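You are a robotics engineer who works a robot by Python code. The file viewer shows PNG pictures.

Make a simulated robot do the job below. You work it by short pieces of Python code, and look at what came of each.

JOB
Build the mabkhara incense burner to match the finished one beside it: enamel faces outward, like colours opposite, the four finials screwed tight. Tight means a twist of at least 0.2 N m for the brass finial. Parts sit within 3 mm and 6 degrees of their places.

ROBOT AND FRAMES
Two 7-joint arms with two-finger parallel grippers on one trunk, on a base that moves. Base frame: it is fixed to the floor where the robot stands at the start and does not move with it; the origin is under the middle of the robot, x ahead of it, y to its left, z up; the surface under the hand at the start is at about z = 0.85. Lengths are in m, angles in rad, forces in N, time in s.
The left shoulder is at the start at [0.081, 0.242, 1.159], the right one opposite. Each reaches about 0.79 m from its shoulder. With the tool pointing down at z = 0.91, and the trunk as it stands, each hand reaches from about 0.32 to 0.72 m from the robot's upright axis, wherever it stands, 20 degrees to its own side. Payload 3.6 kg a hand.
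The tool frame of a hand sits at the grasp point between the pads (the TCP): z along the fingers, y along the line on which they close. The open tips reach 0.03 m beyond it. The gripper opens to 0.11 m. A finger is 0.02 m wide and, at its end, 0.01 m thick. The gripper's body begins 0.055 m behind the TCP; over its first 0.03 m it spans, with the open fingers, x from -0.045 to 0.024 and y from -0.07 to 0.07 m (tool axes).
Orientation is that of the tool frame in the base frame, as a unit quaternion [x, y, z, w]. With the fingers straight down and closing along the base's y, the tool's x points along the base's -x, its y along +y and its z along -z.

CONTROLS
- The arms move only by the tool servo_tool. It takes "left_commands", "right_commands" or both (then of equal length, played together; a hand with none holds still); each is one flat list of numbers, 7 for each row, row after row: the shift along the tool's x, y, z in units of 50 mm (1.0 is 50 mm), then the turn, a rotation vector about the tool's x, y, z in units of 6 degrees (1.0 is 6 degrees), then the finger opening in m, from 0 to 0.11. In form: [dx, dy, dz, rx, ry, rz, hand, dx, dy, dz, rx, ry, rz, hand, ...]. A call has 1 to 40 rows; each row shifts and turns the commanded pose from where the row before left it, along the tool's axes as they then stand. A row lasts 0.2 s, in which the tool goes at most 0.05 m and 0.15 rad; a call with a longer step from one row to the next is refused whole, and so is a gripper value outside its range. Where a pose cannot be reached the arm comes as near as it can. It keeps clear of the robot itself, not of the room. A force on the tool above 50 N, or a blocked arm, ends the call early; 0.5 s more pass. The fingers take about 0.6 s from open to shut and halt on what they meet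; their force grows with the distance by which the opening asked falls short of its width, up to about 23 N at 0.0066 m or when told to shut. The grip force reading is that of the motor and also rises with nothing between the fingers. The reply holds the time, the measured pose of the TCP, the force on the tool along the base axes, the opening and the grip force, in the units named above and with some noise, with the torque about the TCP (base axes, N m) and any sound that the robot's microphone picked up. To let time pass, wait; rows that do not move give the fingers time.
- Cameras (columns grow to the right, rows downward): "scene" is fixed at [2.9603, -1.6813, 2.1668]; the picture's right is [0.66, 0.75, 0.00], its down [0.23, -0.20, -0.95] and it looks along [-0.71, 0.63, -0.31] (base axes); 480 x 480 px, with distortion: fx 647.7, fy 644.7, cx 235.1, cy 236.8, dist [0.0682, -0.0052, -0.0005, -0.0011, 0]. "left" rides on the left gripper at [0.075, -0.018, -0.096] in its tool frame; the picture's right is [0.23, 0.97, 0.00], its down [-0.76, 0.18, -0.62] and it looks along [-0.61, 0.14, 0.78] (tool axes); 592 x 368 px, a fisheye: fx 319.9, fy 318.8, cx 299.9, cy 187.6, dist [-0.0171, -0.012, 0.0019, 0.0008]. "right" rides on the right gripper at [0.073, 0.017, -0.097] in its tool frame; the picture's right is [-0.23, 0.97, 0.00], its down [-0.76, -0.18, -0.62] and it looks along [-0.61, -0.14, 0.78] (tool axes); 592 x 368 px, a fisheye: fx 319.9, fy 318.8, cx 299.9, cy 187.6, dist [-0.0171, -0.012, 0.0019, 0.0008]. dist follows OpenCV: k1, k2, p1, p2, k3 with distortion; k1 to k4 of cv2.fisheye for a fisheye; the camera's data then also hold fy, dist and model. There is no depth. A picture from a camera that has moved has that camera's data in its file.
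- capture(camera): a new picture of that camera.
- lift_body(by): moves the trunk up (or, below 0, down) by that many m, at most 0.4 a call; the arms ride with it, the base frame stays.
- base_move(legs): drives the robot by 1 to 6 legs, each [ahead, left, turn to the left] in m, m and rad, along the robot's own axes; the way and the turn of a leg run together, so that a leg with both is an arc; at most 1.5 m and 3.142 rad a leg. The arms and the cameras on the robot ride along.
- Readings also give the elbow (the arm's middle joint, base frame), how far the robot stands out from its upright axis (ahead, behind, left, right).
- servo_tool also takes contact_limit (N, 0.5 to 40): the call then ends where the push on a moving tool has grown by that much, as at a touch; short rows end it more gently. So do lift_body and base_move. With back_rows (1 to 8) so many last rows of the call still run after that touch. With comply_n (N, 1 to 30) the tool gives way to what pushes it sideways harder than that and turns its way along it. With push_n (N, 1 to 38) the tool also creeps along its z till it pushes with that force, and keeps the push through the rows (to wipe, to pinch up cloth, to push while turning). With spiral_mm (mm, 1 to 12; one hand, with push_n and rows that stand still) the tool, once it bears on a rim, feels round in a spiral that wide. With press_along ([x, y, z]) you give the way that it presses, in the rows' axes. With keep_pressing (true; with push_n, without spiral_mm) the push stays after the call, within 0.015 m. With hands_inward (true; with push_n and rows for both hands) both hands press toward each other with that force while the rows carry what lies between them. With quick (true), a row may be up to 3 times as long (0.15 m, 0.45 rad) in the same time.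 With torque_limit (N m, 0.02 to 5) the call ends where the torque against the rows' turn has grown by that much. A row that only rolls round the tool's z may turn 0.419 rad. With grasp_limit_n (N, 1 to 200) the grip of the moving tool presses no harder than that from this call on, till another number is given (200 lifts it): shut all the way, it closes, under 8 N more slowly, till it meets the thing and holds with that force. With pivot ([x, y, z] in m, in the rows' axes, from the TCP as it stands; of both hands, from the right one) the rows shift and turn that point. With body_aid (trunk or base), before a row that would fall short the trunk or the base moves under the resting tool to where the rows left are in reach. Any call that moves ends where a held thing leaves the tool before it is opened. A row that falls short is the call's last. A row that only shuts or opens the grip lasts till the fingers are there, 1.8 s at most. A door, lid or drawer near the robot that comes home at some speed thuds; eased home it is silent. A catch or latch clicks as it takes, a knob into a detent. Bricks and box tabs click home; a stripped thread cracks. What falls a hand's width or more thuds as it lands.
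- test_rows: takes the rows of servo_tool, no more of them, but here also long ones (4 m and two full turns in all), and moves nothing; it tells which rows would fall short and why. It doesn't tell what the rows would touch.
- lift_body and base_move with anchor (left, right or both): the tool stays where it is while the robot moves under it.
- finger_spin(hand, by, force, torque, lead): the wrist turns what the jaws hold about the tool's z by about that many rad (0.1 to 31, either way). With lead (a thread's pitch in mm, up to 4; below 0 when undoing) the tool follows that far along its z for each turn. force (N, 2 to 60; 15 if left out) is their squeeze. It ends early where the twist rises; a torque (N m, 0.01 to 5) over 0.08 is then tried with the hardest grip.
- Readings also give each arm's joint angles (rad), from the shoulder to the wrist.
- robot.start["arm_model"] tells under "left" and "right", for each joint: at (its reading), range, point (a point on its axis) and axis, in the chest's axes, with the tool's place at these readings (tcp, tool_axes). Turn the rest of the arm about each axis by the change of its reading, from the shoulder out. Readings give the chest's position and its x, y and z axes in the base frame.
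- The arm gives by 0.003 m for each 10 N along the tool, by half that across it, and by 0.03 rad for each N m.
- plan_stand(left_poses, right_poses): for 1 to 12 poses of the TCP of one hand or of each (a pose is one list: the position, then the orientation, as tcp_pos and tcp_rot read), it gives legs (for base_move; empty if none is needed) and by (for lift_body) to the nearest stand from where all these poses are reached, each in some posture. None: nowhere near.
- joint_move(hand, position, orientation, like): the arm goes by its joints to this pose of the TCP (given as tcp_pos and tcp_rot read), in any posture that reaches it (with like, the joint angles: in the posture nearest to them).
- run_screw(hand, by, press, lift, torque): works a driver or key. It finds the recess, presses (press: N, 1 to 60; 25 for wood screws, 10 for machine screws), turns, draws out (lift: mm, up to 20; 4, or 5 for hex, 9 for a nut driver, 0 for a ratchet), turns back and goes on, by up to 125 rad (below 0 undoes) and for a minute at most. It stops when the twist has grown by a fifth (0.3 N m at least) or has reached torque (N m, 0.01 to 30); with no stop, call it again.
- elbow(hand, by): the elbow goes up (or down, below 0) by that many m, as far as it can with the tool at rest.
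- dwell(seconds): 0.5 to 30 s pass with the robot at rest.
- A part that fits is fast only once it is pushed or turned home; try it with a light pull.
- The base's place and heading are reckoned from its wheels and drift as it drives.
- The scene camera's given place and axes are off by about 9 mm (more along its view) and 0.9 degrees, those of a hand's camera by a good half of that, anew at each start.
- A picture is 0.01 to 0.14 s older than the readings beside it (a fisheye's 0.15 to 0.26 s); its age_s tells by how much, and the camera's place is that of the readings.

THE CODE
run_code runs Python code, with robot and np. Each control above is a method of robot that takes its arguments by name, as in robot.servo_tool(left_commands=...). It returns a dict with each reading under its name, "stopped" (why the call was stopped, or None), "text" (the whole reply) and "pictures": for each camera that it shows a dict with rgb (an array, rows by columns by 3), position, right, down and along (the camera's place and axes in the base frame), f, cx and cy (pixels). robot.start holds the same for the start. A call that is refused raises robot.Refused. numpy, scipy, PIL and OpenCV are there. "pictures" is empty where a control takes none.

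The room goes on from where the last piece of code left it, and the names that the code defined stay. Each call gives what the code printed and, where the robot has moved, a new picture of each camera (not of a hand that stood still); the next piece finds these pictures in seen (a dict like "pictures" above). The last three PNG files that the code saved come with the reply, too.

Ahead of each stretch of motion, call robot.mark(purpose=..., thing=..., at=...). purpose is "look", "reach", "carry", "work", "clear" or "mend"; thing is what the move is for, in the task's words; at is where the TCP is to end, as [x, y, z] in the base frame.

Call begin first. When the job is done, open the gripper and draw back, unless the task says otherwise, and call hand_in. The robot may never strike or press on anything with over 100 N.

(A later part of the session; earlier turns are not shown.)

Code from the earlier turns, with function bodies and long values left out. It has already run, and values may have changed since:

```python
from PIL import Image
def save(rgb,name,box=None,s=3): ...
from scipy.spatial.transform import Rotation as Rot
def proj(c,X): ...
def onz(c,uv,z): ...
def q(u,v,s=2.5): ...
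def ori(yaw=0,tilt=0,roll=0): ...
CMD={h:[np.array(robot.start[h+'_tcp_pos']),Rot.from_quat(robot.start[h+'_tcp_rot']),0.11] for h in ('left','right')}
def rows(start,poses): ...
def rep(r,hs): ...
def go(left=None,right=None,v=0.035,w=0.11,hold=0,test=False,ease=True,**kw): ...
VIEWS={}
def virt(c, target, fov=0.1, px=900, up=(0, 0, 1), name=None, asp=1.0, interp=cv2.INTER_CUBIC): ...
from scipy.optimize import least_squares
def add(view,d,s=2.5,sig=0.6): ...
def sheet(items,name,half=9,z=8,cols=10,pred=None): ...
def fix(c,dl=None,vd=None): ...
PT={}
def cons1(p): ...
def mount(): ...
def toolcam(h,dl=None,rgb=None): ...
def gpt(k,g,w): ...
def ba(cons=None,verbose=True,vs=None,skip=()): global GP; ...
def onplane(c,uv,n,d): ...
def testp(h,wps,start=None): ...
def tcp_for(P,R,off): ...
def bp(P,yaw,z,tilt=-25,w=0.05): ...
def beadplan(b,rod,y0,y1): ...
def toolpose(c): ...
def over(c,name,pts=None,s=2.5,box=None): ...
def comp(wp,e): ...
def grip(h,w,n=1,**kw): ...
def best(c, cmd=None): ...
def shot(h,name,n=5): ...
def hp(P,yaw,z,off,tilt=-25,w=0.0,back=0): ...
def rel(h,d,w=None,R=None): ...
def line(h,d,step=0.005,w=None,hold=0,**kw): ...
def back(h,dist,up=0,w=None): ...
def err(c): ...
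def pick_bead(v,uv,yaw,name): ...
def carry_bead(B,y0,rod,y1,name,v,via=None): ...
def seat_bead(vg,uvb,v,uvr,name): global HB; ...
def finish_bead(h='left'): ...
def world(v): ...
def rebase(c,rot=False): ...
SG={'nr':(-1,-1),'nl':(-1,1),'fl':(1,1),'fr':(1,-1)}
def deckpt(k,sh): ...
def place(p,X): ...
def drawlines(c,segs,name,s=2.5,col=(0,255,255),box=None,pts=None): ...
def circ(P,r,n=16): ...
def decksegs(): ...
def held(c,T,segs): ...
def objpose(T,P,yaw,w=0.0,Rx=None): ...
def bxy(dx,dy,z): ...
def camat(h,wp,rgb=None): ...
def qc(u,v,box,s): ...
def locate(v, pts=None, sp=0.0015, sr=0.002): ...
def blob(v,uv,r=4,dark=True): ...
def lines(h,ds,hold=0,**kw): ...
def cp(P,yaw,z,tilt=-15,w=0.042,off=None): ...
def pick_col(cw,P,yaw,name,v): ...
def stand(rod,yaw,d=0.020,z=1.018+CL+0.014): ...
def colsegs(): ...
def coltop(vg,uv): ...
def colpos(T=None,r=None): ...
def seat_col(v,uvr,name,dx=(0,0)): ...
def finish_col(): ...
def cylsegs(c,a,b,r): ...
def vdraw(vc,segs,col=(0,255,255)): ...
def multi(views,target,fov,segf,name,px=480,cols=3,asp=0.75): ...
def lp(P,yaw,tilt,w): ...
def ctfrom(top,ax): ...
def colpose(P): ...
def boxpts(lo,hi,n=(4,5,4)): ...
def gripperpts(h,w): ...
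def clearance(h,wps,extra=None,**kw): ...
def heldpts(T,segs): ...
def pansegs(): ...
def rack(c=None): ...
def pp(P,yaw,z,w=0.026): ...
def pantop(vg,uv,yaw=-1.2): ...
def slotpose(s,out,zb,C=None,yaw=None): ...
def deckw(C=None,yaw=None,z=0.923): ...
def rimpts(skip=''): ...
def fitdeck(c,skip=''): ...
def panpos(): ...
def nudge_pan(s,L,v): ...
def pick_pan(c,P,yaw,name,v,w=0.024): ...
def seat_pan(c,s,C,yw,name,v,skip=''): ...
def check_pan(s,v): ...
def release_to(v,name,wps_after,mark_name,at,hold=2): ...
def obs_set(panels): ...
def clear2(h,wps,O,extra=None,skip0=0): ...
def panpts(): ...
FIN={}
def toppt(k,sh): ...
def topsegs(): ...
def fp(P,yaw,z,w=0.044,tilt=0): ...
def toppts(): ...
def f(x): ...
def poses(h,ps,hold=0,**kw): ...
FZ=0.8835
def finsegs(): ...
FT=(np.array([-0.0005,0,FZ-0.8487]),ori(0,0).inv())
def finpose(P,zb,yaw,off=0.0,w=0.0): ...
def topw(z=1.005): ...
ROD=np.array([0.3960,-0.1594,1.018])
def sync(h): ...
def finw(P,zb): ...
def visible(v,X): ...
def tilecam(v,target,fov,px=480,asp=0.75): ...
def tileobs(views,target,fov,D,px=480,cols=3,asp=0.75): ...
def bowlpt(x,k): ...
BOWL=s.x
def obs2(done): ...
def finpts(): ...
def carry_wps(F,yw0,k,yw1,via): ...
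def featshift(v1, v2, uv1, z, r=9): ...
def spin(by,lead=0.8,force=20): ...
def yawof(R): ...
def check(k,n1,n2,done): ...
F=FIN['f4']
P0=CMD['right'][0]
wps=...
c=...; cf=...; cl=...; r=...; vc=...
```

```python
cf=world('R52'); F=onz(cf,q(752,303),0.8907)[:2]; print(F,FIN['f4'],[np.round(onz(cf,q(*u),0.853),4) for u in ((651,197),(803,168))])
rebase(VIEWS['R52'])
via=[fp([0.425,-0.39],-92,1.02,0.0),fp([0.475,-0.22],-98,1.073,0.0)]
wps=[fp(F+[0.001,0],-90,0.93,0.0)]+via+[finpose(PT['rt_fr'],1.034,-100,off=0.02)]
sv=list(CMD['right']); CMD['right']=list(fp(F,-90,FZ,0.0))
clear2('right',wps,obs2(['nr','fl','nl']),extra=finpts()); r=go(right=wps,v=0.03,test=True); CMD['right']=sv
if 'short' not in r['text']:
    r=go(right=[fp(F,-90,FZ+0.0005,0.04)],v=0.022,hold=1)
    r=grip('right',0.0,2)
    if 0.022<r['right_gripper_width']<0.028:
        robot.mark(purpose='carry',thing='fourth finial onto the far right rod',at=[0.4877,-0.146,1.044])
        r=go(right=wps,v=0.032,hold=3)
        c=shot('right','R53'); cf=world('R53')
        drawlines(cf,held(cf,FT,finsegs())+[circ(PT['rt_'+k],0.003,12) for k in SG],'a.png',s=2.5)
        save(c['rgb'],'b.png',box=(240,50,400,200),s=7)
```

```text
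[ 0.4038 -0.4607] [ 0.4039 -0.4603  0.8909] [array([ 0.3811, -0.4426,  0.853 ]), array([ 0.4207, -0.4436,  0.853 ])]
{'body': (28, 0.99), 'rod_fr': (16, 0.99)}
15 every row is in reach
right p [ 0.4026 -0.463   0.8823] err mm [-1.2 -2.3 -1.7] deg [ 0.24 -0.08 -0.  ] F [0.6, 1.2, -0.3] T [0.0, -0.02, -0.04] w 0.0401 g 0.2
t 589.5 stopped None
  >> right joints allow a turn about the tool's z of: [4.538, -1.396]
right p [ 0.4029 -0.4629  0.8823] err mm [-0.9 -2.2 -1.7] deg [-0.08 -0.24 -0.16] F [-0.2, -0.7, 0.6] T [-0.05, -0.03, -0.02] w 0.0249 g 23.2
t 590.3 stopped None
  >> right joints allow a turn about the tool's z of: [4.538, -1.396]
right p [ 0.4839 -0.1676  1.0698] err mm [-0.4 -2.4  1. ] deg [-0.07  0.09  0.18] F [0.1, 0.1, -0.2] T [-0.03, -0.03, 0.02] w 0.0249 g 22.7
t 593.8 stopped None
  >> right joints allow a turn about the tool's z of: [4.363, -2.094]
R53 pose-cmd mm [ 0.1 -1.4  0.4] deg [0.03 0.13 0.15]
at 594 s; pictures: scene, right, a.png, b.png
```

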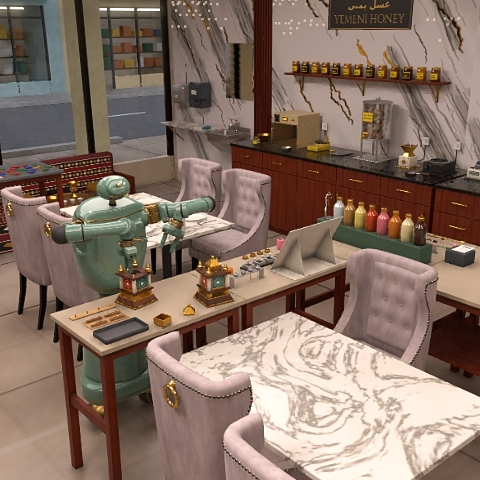

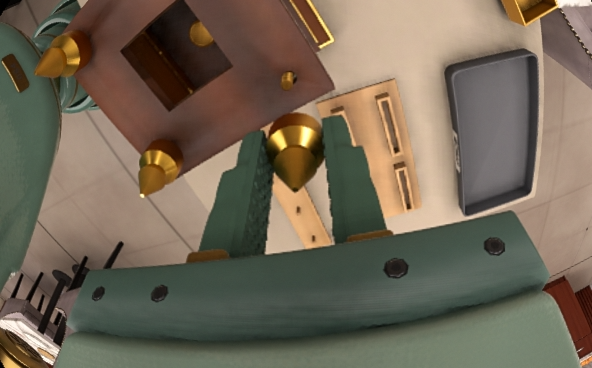

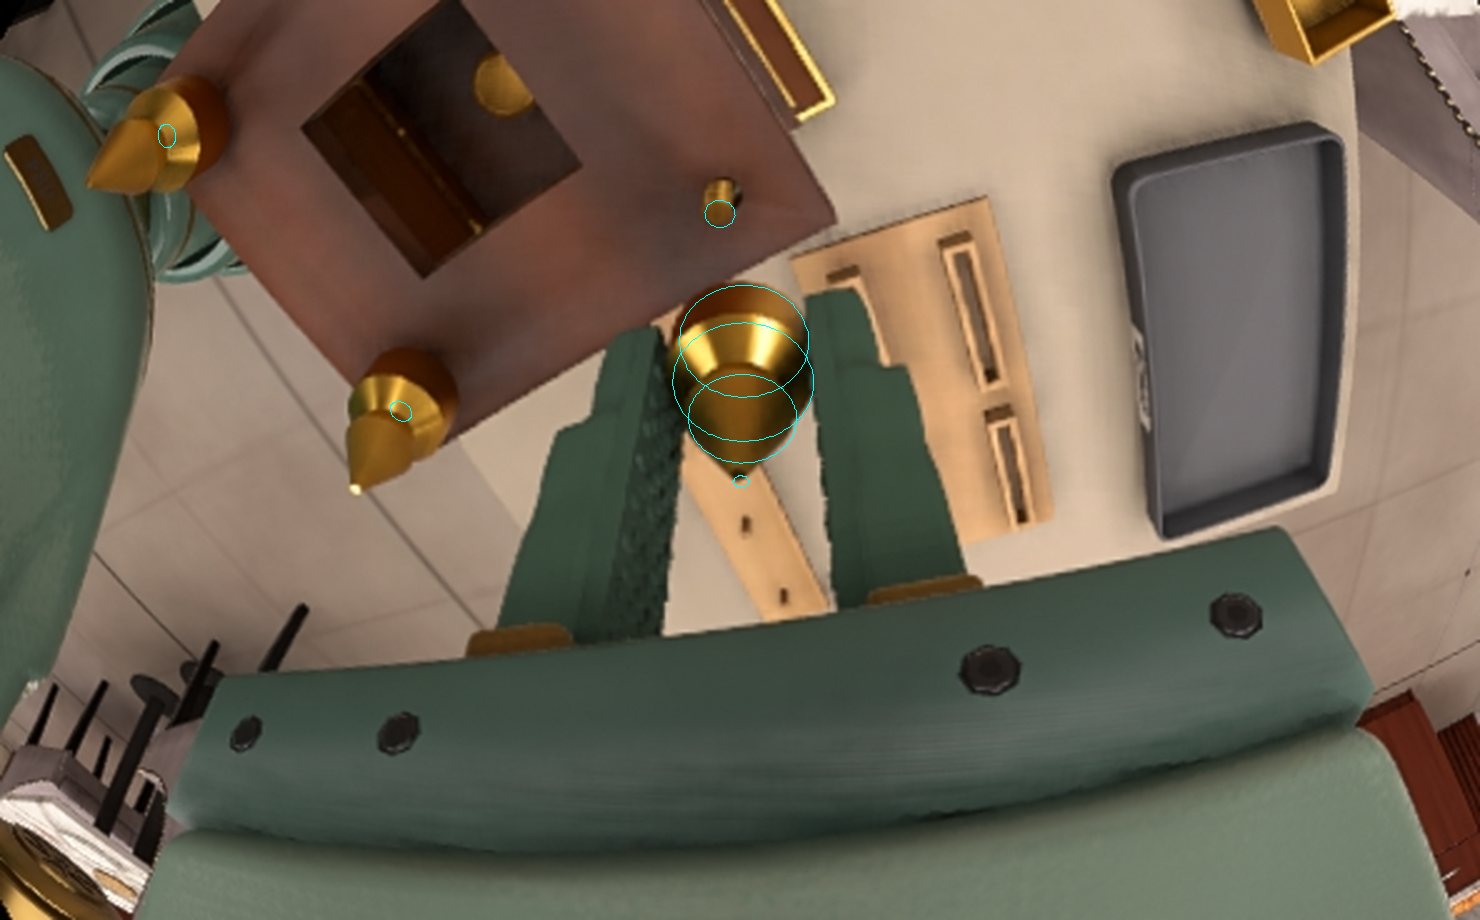

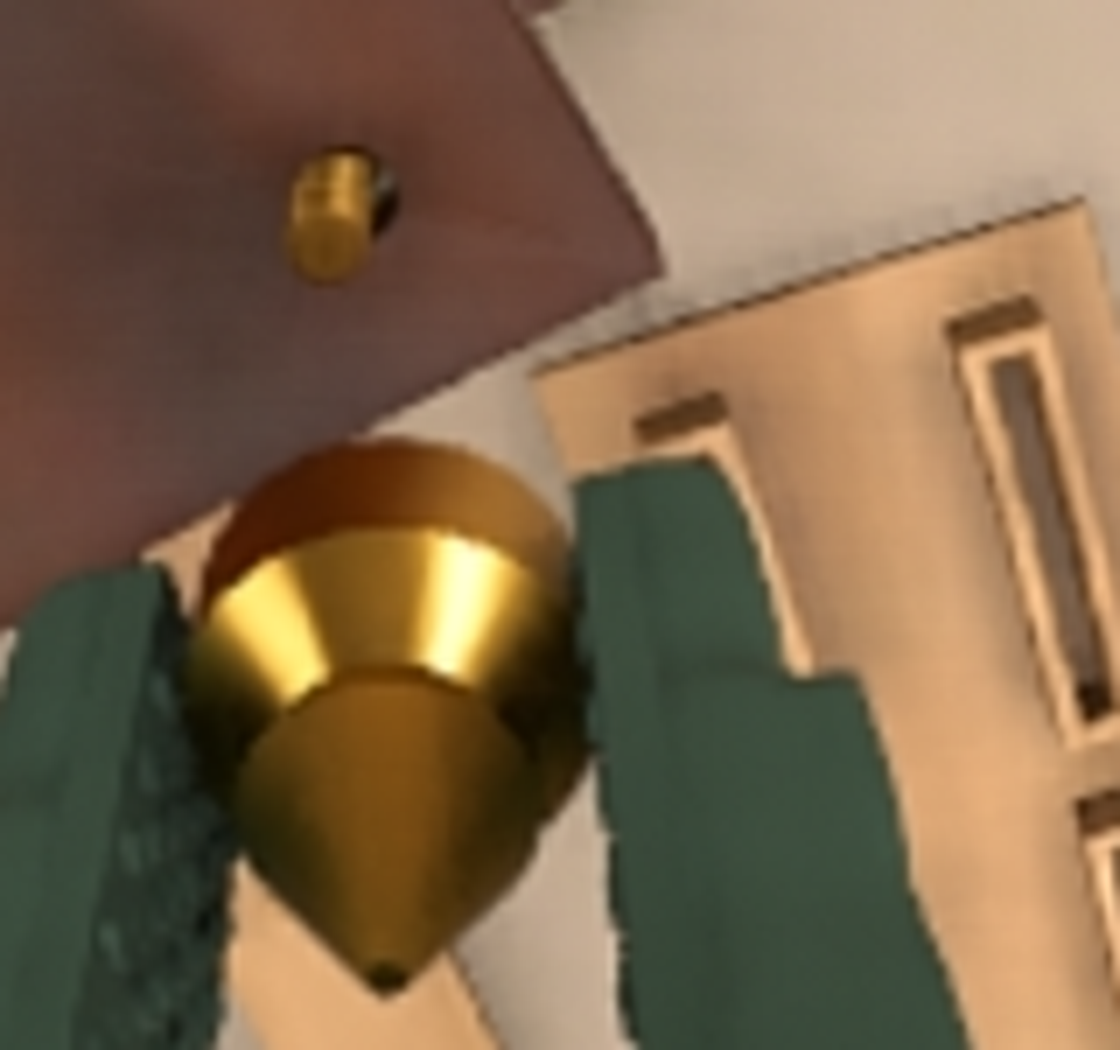

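```python
cf=world('R53')
def feat(x,z):
    T=(np.array([x,0,z]),FT[1]); S=held(cf,T,finsegs()); return np.array([proj(cf,S[0])[:,1].min(),proj(cf,S[1])[:,1].min(),proj(cf,S[2])[:,1].min(),proj(cf,S[3])[:,1].mean()])*7
f0=feat(-0.0005,0.0348); print((feat(0.0005,0.0348)-f0).round(1),(feat(-0.0005,0.0358)-f0).round(1))
for nm,o in (('2',[452,538,680,990]),('3',[447,538,678,985]),('4',[437,527,675,977])):
    d=np.array(o)-[462,556,700,1003]
    for z in (0.0333,0.0348,0.036):
        s=least_squares(lambda x:feat(x[0],z)-f0-d,[0.0],x_scale=0.001); print(nm,z,np.round(s.x*1e3,2),np.round(s.fun,1))
ROD4=onz(cf,qc(328,246,(240,50),7),1.0184); print(ROD4,PT['rt_fr'])
```

```text
[-13.3 -14.3 -14.6 -14.2] [ -6.3  -7.7  -9.1 -11.8]
2 0.0333 [1.52] [-7.4  0.6  4.1  2.1]
2 0.0348 [0.59] [-4.5  2.4  4.1 -2.5]
2 0.036 [-0.15] [-2.2  3.9  4.  -6. ]
3 0.0333 [1.72] [-5.2 -2.4  3.   4.1]
3 0.0348 [0.8] [-2.2 -0.6  3.  -0.4]
3 0.036 [0.06] [ 0.   0.9  3.  -4. ]
4 0.0333 [2.27] [-2.6  0.6 -2.2  4.1]
4 0.0348 [1.36] [ 0.3  2.4 -2.2 -0.4]
4 0.036 [0.62] [ 2.6  3.9 -2.3 -4. ]
[ 0.4873 -0.1455  1.0184] [ 0.4877 -0.146   1.0184]
at 594 s; pictures: none, as the robot has not moved
```

```python
rebase(VIEWS['R53'])
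FT4=(np.array([0.0018,0.0004,0.034]),FT[1])
tg=objpose(FT4,[ROD4[0],ROD4[1]+0.0005,1.021],-100)
r=go(right=[(tg[0]+[-0.0005,-0.0025,0.004],tg[1],0.0),tg],v=0.008,hold=3)
c=shot('right','R54'); cf=world('R54'); print(c['P'],'finial',cf['P']+cf['R'].apply(FT4[0]),'rod',ROD4)
for nm,uv,z in (('hole',q(581,164),1.005),('hole2',q(424,277),1.005),('hole3',q(302,127),1.005),('corner',q(835,221),1.005)):
    print(nm,featshift('R53','R54',uv,z))
c=shot('left','L41'); cl=world('L41')
vc=virt(cl,np.r_[PT['rt_fr'][:2],1.025],0.08,1000,asp=0.9)
Image.fromarray(vdraw(vc,finw(PT['rt_fr'],1.021)+topw(1.005))).save('b.png')
```

```text
right p [ 0.4877 -0.1464  1.0549] err mm [ 1.1  0.3 -0.1] deg [-0.07  0.09  0.18] F [0.6, 0.4, -0.7] T [0.02, 0.0, -0.03] w 0.0249 g 23.2
t 595.5 stopped None
  >> right joints allow a turn about the tool's z of: [4.363, -2.094]
R54 pose-cmd mm [ 1.1  0.8 -0.3] deg [-0.02  0.08  0.16]
[ 0.4876 -0.1459  1.0547] finial [ 0.4883 -0.1442  1.0207] rod [ 0.4873 -0.1455  1.0184]
hole (array([ 0.2, -0.4]), 0.9)
hole2 (array([ 0.6, -0.4]), 0.99)
hole3 (array([ 0.6, -0.6]), 0.99)
corner (array([-3. ,  1.4]), 0.75)
L41 pose-cmd mm [ 1.   0.5 -3. ] deg [-0.11 -0.25 -0.04]
at 596 s; pictures: scene, right, b.png
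```

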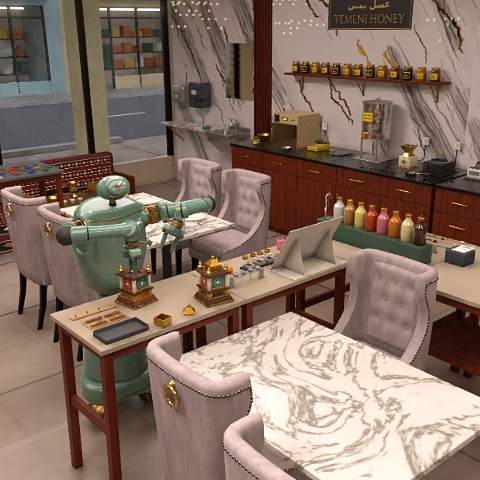

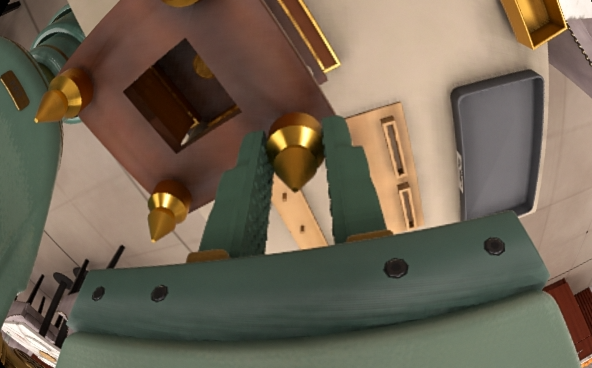

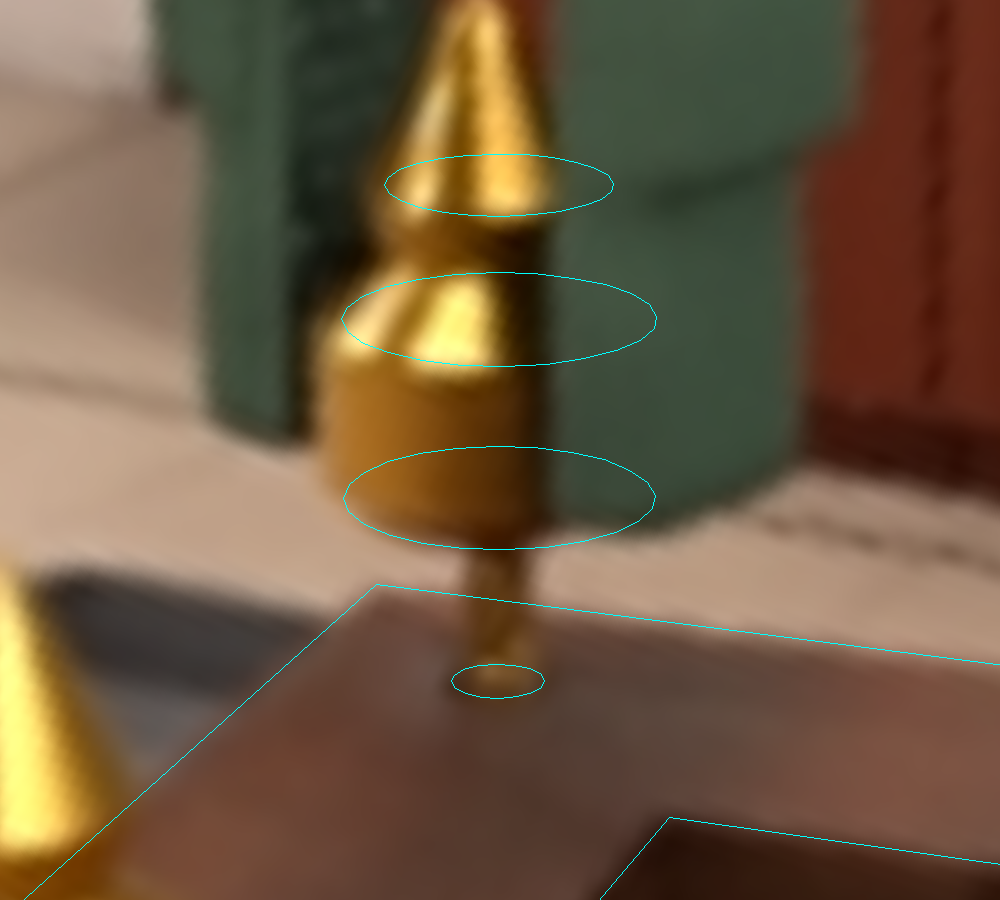

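```python
r=lines('right',[[-0.0006,-0.0012,-0.0006],[-0.0003,-0.0005,-0.001]]+[[0,0,-0.0012]]*12,hold=2,contact_limit=5)
print(r['text'].split('right_tcp_pos')[1][:200])
c=shot('right','R55'); cf=world('R55'); print(c['P'],'finial',cf['P']+cf['R'].apply(FT4[0]))
c=shot('left','L42'); cl=world('L42')
vc=virt(cl,np.r_[PT['rt_fr'][:2],1.025],0.08,1000,asp=0.9)
Image.fromarray(vdraw(vc,finw(PT['rt_fr'],1.0085)+topw(1.005))).save('b.png')
```

```text
right p [ 0.4868 -0.1494  1.0427] err mm [ 1.1 -1.   3.7] deg [-0.16  0.01  0.18] F [2.5, 0.5, -0.7] T [-0.01, -0.07, 0.01] w 0.0249 g 23.4
t 598.6 stopped stopped in row 13 (right hand): the force on the tool changed by as much as was asked; the commanded pose now lies on the row's line, as far along as the tool got
  >> right joints allow a turn about the tool's z of: [4.363, -2.094] | stopped in row 13 (right hand): the force on the tool changed by as much as was asked; the commanded pose now lies on the row's line, as far along as the tool got
: [0.4868, -0.1494, 1.0427]
right_tcp_rot: [0.765, 0.644, -0.001, 0.001]
right_contact_force: [2.5, 0.5, -0.7]
right_ft_torque: [-0.01, -0.07, 0.01]
right_gripper_width: 0.0249
right_gripper_force: 23
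R55 pose-cmd mm [0.  0.6 0. ] deg [-0.09 -0.05  0.15]
[ 0.4868 -0.1488  1.0427] finial [ 0.4876 -0.1472  1.0087]
L42 pose-cmd mm [ 0.8  0.5 -1.9] deg [-0.16 -0.23 -0.07]
at 599 s; pictures: scene, right, b.png
```

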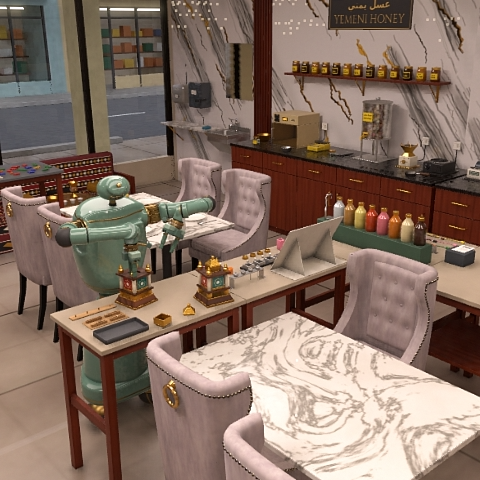

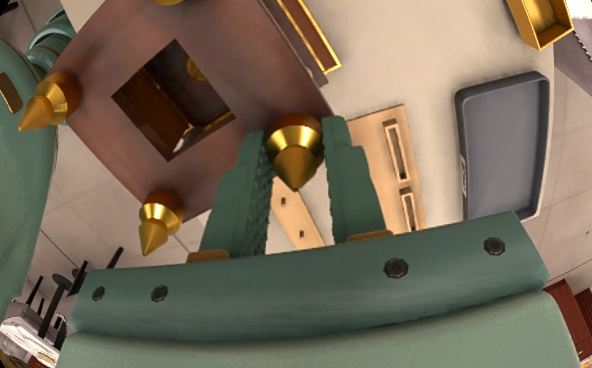

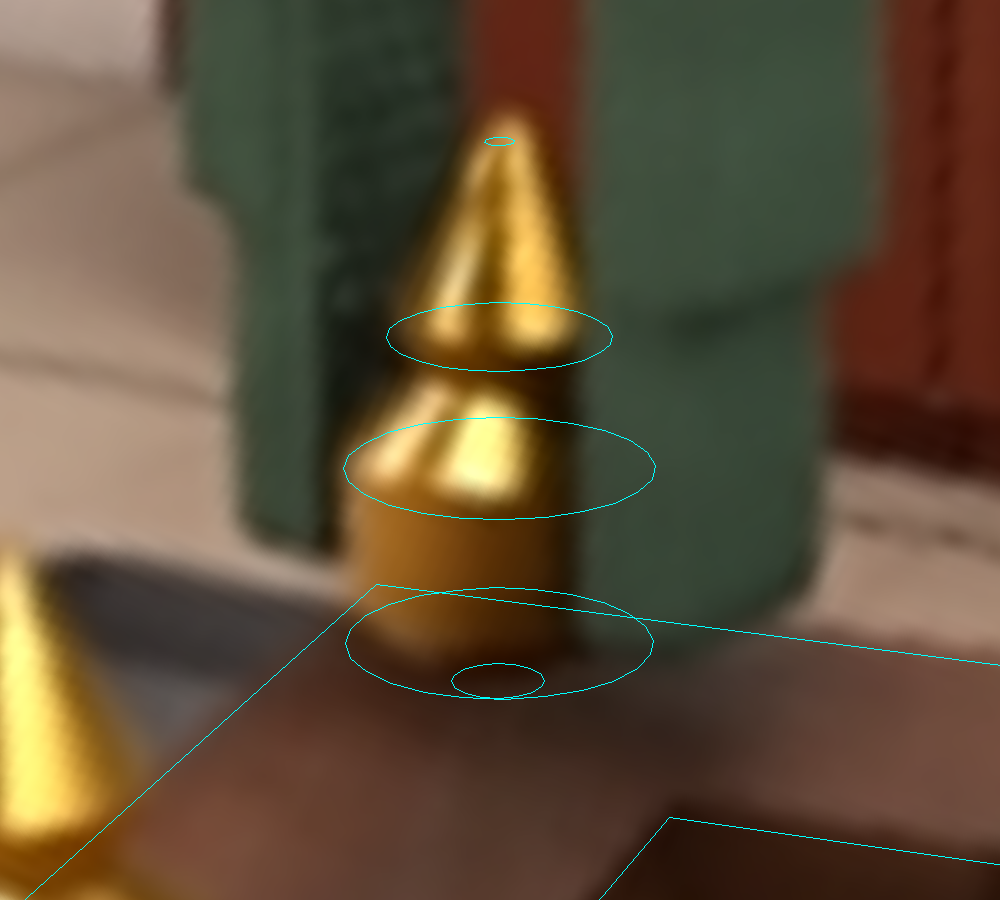

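```python
robot.mark(purpose='work',thing='screw the fourth finial tight',at=[0.4875,-0.146,1.041])
p=CMD['right'][0].copy(); R=CMD['right'][1]
r=poses('right',[(p,R,0.034),(p,R,0.034),(p+[0.0003,0.0012,0.0004],R,0.034),(p+[0.0005,0.0025,0.0008],R,0.034)],hold=1)
r=spin(31)
if 'stopped' not in r['text'] and not r['stopped']:
    r=spin(20)
check('fr','R56','L43',['nr','fl','nl','fr'])
```

```text
right p [ 0.4872 -0.1454  1.0445] err mm [-0.1  1.5  1. ] deg [-0.16  0.01  0.18] F [0.2, -0.1, 0.7] T [0.0, 0.03, 0.0] w 0.0339 g 0.1
t 600.1 stopped None
  >> right joints allow a turn about the tool's z of: [4.363, -2.094]
t: 664.7 | right_tcp_pos: [0.487, -0.1478, 1.0399] | right_tcp_rot: [-0.246, 0.969, -0.004, -0.004] | right_contact_force: [-0.4, -0.6, 0.2] | right_mean force: [0.1, 0.27, -0.31] | right_ft_torque: [-0.01, 0.02, -0.03] | right_gripper_width: 0.0397 | right_gripper_force: 0.0 | right_joint angles: [1.752, 0.6, -1.34, 1.78, -2.34, 2.278, 3.005] | right_elbow: [0.3546, -0.3967, 1.1651] | fingers rolled: 22.864 | strokes: 8
t: 737.0 | right_tcp_pos: [0.4878, -0.1481, 1.0428] | right_tcp_rot: [0.996, -0.091, 0.005, 0.004] | right_contact_force: [0.3, -0.7, -0.2] | right_mean force: [-0.43, -0.12, -0.03] | right_ft_torque: [0.01, 0.01, 0.03] | right_gripper_width: 0.0393 | right_gripper_force: 0.1 | right_joint angles: [2.011, 0.618, -1.669, 1.789, -1.984, 1.929, 0.719] | right_elbow: [0.3479, -0.4011, 1.2276] | fingers rolled: 12.811 | strokes: 8 | stopped: the twist at the wrist rose to the torque asked for
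R56 pose-cmd mm [-0.1  1.1  0.2] deg [ 0.03 -0.07  0.01]
yaw 169.57007066729014
L43 pose-cmd mm [ 0.4  0.4 -1.7] deg [-0.16 -0.24 -0.07]
at 737 s; pictures: scene, right, a.png, b.png
```

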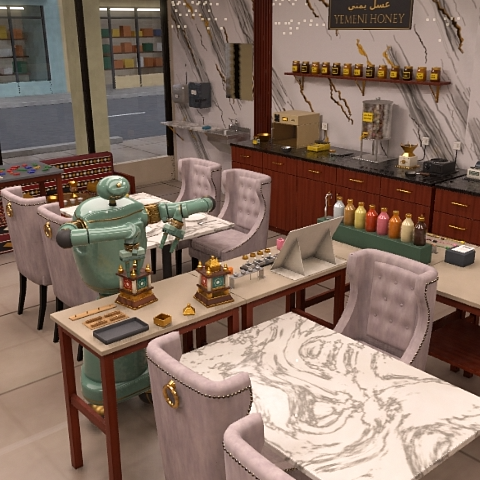

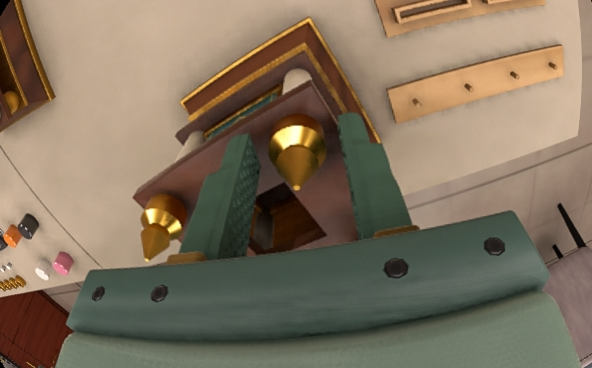

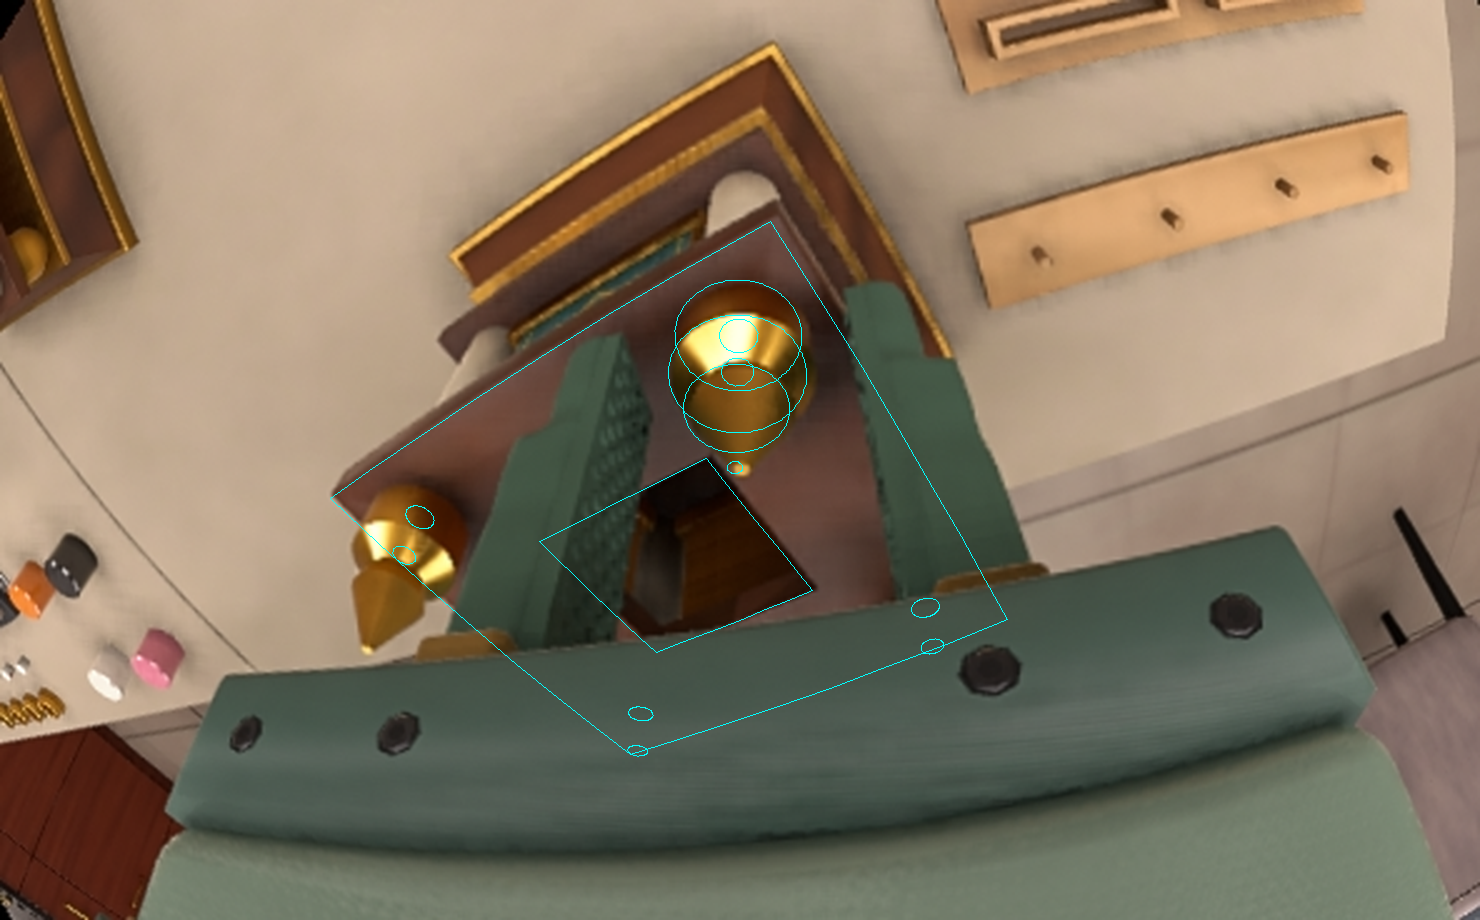

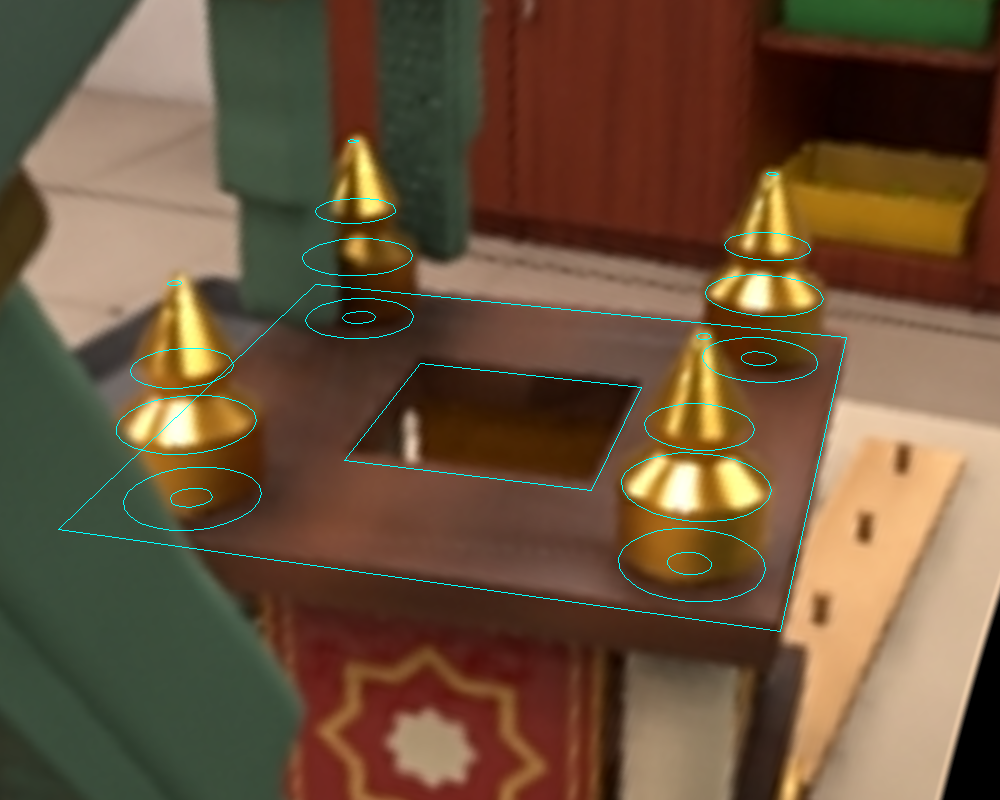

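```python
rebase(VIEWS['R56'])
print(CMD['right'][0])
def lean(P,dirn,tilt,w,zc=0.02):
    R=ori(dirn-180,-tilt); return (np.array(P,float)-R.apply([0,0,zc]),R,w)
P0=CMD['right'][0]
for tl in (12,18,24,30):
    g=lean([BOWL[0],BOWL[1],0.876],BOWL[2],tl,0.08)
    pre=(g[0]-g[1].apply([0,0,0.065]),g[1],0.08)
    print('bowl tilt',tl,g[0].round(4),end=' ')
    testp('right',[fp(P0,-188,1.09,0.04),pre,g,(g[0]+[-0.005,0,0.04],g[1],0.05)])
for dn in (20,30):
  for tl in (20,26,32):
    g=lean([0.72,-0.002,0.893],dn,tl,0.04,0.022)
    pre=(g[0]-g[1].apply([0,0,0.065]),g[1],0.04)
    print('lid',dn,tl,end=' ')
    testp('right',[fp(P0,-188,1.09,0.04),pre,g])
```

```text
[ 0.4877 -0.147   1.043 ]
bowl tilt 12 [ 0.7313 -0.1639  0.8956] 5 right hand would fall short: row 4, 5 (row 4: the arm is stretched; short by 0.053 m and 0.0 rad; the last pose is in reach with the trunk moved by -0.05 m; with body_aid the robot looks for a place from which the rows are in reach)
bowl tilt 18 [ 0.7293 -0.1645  0.895 ] 5 every row is in reach
bowl tilt 24 [ 0.7274 -0.165   0.8943] 5 every row is in reach
bowl tilt 30 [ 0.7256 -0.1655  0.8933] 5 every row is in reach
lid 20 20 4 right hand would fall short: row 4 (row 4: the arm is stretched; short by 0.018 m and 0.0 rad; the last pose is in reach with the trunk moved by -0.15 m; with body_aid the robot looks for a place from which the rows are in reach)
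lid 20 26 4 every row is in reach
lid 20 32 4 every row is in reach
lid 30 20 4 right hand would fall short: row 4 (row 4: the arm is stretched; short by 0.02 m and 0.0 rad; the last pose is in reach with the trunk moved by -0.15 m; with body_aid the robot looks for a place from which the rows are in reach)
lid 30 26 4 every row is in reach
lid 30 32 5 every row is in reach
at 737 s; pictures: scene
```

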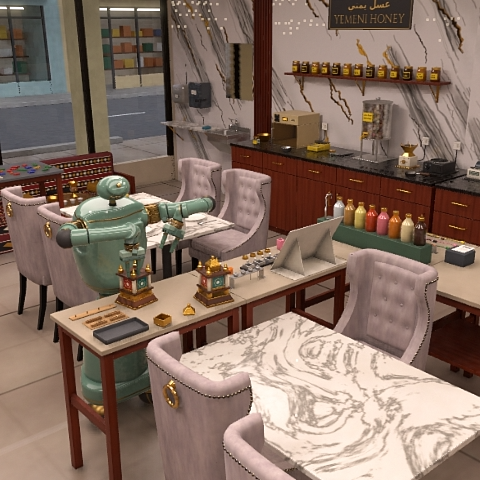

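```python
g=lean([BOWL[0],BOWL[1],0.876],BOWL[2],24,0.082)
pre=(g[0]-g[1].apply([0,0,0.06]),g[1],0.082)
wps=[(np.array([P0[0]+0.003,P0[1],1.088]),ori(-189,-1),0.042),(np.array([0.60,-0.165,1.06]),ori(-175,-14),0.07),pre]
clear2('right',wps,obs2(['nr','fl','nl','fr']),skip0=14)
r=go(right=wps+[g],v=0.03,test=True)
if 'short' not in r['text']:
    robot.mark(purpose='reach',thing='brass bowl',at=g[0].tolist())
    r=go(right=wps,v=0.03,hold=3)
    c=shot('right','R57'); cf=world('R57')
    def sq(h,z,n=8):
        cs=np.array([[-h,h,z],[h,h,z],[h,-h,z],[-h,-h,z],[-h,h,z]]); return np.vstack([np.linspace(cs[i],cs[i+1],n) for i in range(4)])
    def bowlsegs(): return [sq(0.0287,0.0405),sq(0.0262,0.0405),sq(0.0287,0.0114),sq(0.0235,0)]
    def wsegs(S,P,yaw): return [Rot.from_euler('z',yaw,degrees=True).apply(s)+np.array(P) for s in S]
    drawlines(cf,wsegs(bowlsegs()[:3],[BOWL[0],BOWL[1],0.849],BOWL[2]),'a.png',s=2.5)
    save(c['rgb'],'b.png',box=(200,10,400,190),s=6)
    c=shot('left','L44'); cl=world('L44')
    vc=virt(cl,bxy(0,0,1.01),0.2,1000,asp=0.8)
    Image.fromarray(vdraw(vc,sum([finw(PT['rt_'+j],1.005) for j in SG],[])+topw(1.005))).save('c.png')
```

```text
{'fin_fr': (12, 0.05)}
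14 every row is in reach
right p [ 0.7064 -0.1722  0.9487] err mm [ 2.5 -0.7 -0.4] deg [-0.02  0.24 -0.08] F [0.2, -0.7, 0.3] T [0.0, -0.01, -0.02] w 0.0822 g 0.1
t 740.1 stopped None
  >> right joints allow a turn about the tool's z of: [3.316, -2.967]
R57 pose-cmd mm [ 1.6 -0.3 -1.2] deg [-0.02  0.15 -0.1 ]
L44 pose-cmd mm [ 0.5  0.4 -1.8] deg [-0.16 -0.24 -0.07]
at 740 s; pictures: scene, right, a.png, b.png, c.png
```

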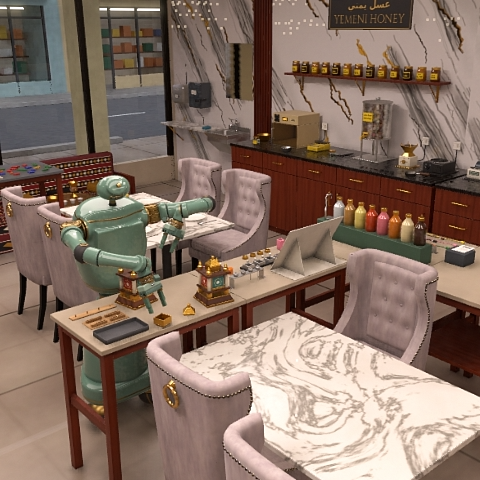

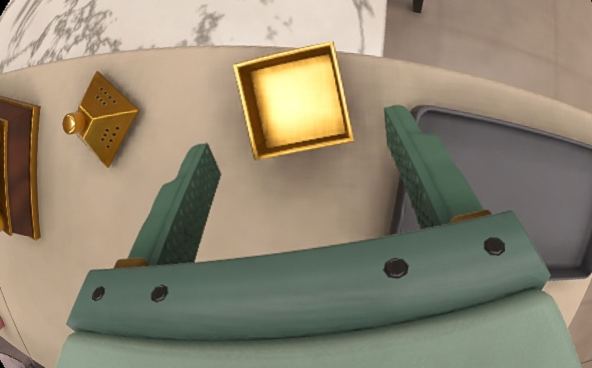

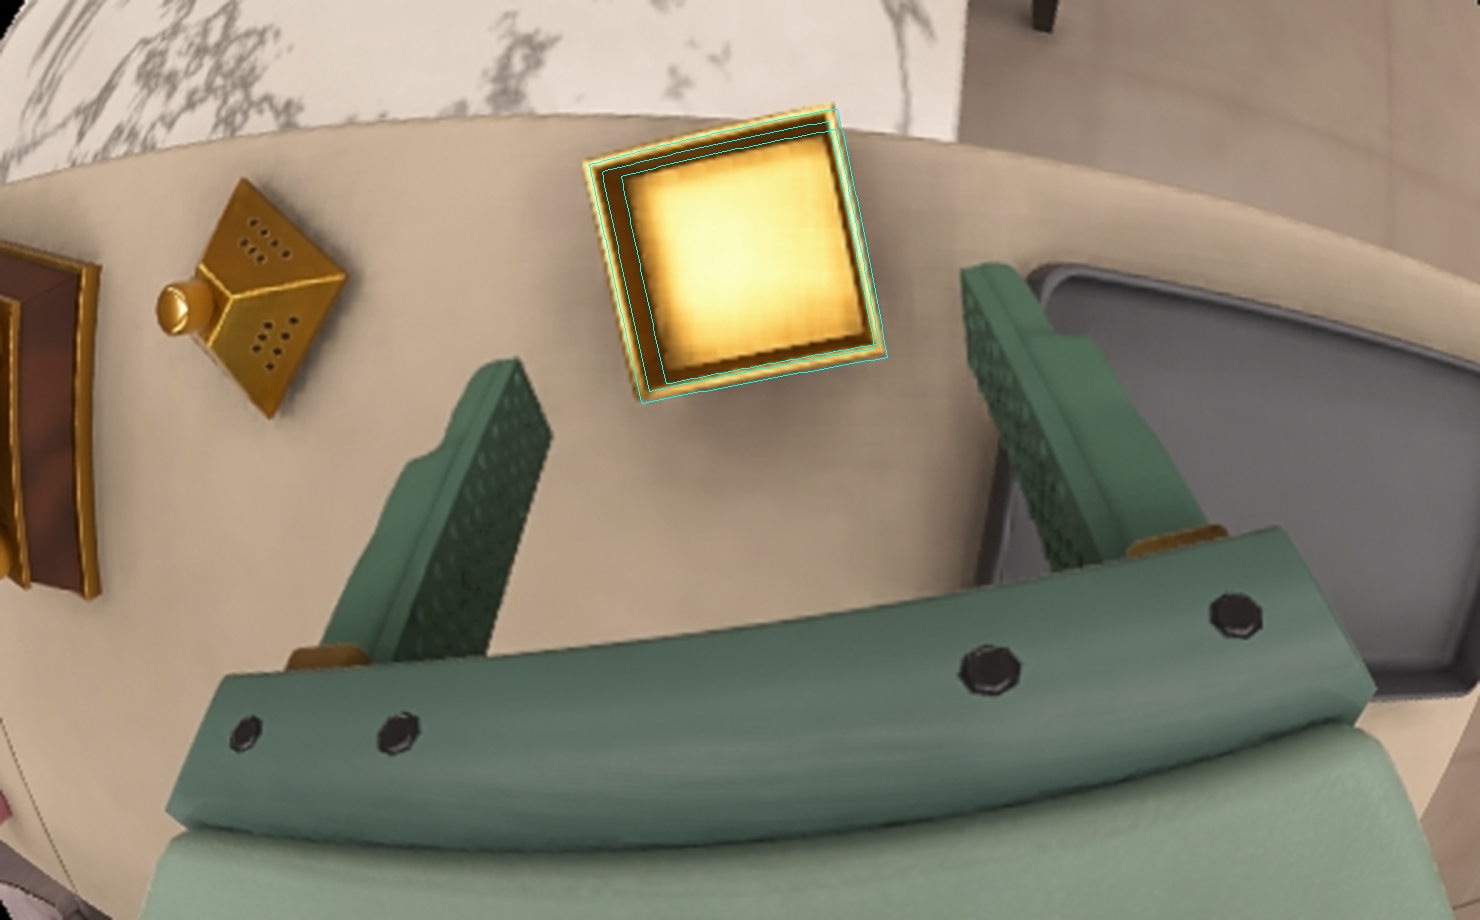

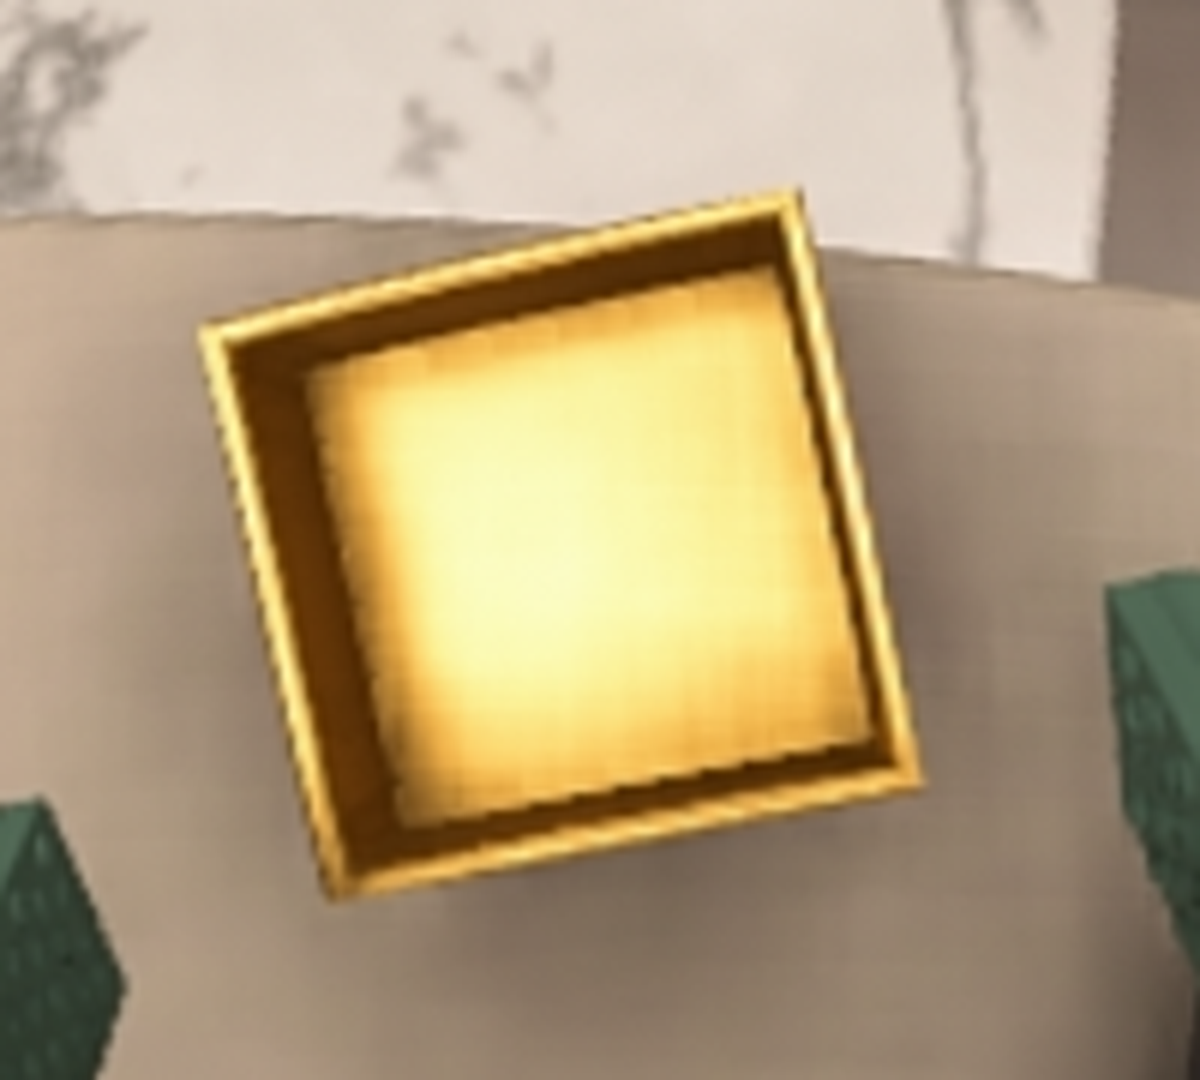

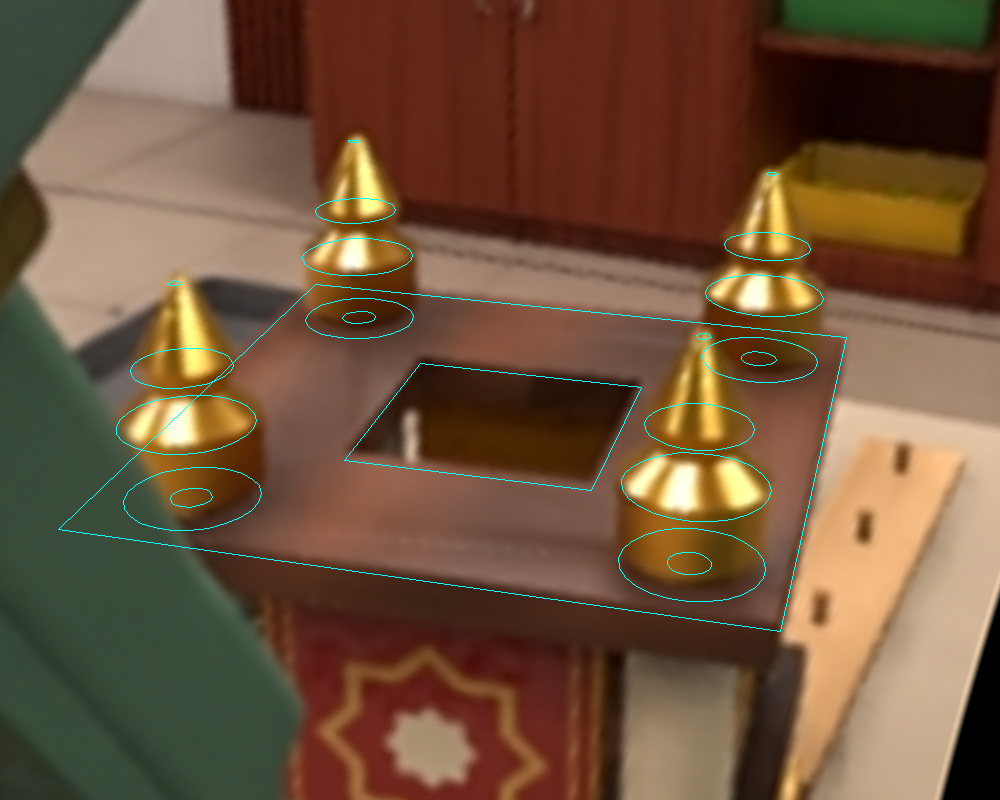

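```python
cf=world('R57')
Bo={k:qc(*u,(200,10),6) for k,u in dict(B=(195,324),C=(801,183),D=(928,786),A=(331,906)).items()}
s=least_squares(lambda x:np.concatenate([proj(cf,bowlpt(np.r_[x,0.8895,0.86],k))-uv for k,uv in Bo.items()]),BOWL[:4],x_scale=[.001,.001,1,.001]); print(s.x.round(4),s.fun.round(1)); BW=s.x
print('inner',[onz(cf,qc(*u,(200,10),6),0.8895).round(4) for u in ((228,345),(782,213),(897,767),(347,872))])
print('floor',[onz(cf,qc(*u,(200,10),6),0.863).round(4) for u in ((302,372),(776,264),(875,738),(402,830))])
print('tray',[onz(cf,q(*u),0.87).round(3) for u in ((1040,272),(985,585))])
print('lid',[onz(cf,q(*u),0.858).round(4) for u in ((244,177),(348,273),(272,418))],onz(cf,q(175,310),0.90).round(4))
virt(cf,[0.72,-0.002,0.875],0.11,900,name='a.png')
```

```text
[ 0.7364 -0.1617 16.0316  0.0292] [ 0.3  0.1 -0.2 -0.2  0.1  0.1 -0.2 -0. ]
inner [array([ 0.7544, -0.1288,  0.8895]), array([ 0.7693, -0.1802,  0.8895]), array([ 0.7179, -0.1947,  0.8895]), array([ 0.7036, -0.1432,  0.8895])]
floor [array([ 0.7542, -0.1294,  0.863 ]), array([ 0.7685, -0.1796,  0.863 ]), array([ 0.7182, -0.1939,  0.863 ]), array([ 0.704 , -0.1434,  0.863 ])]
tray [array([ 0.739, -0.237,  0.87 ]), array([ 0.654, -0.234,  0.87 ])]
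lid [array([0.7615, 0.0054, 0.858 ]), array([ 0.7281, -0.0408,  0.858 ]), array([ 0.6807, -0.0073,  0.858 ])] [ 0.721  -0.0042  0.9   ]
at 740 s; pictures: a.png
```

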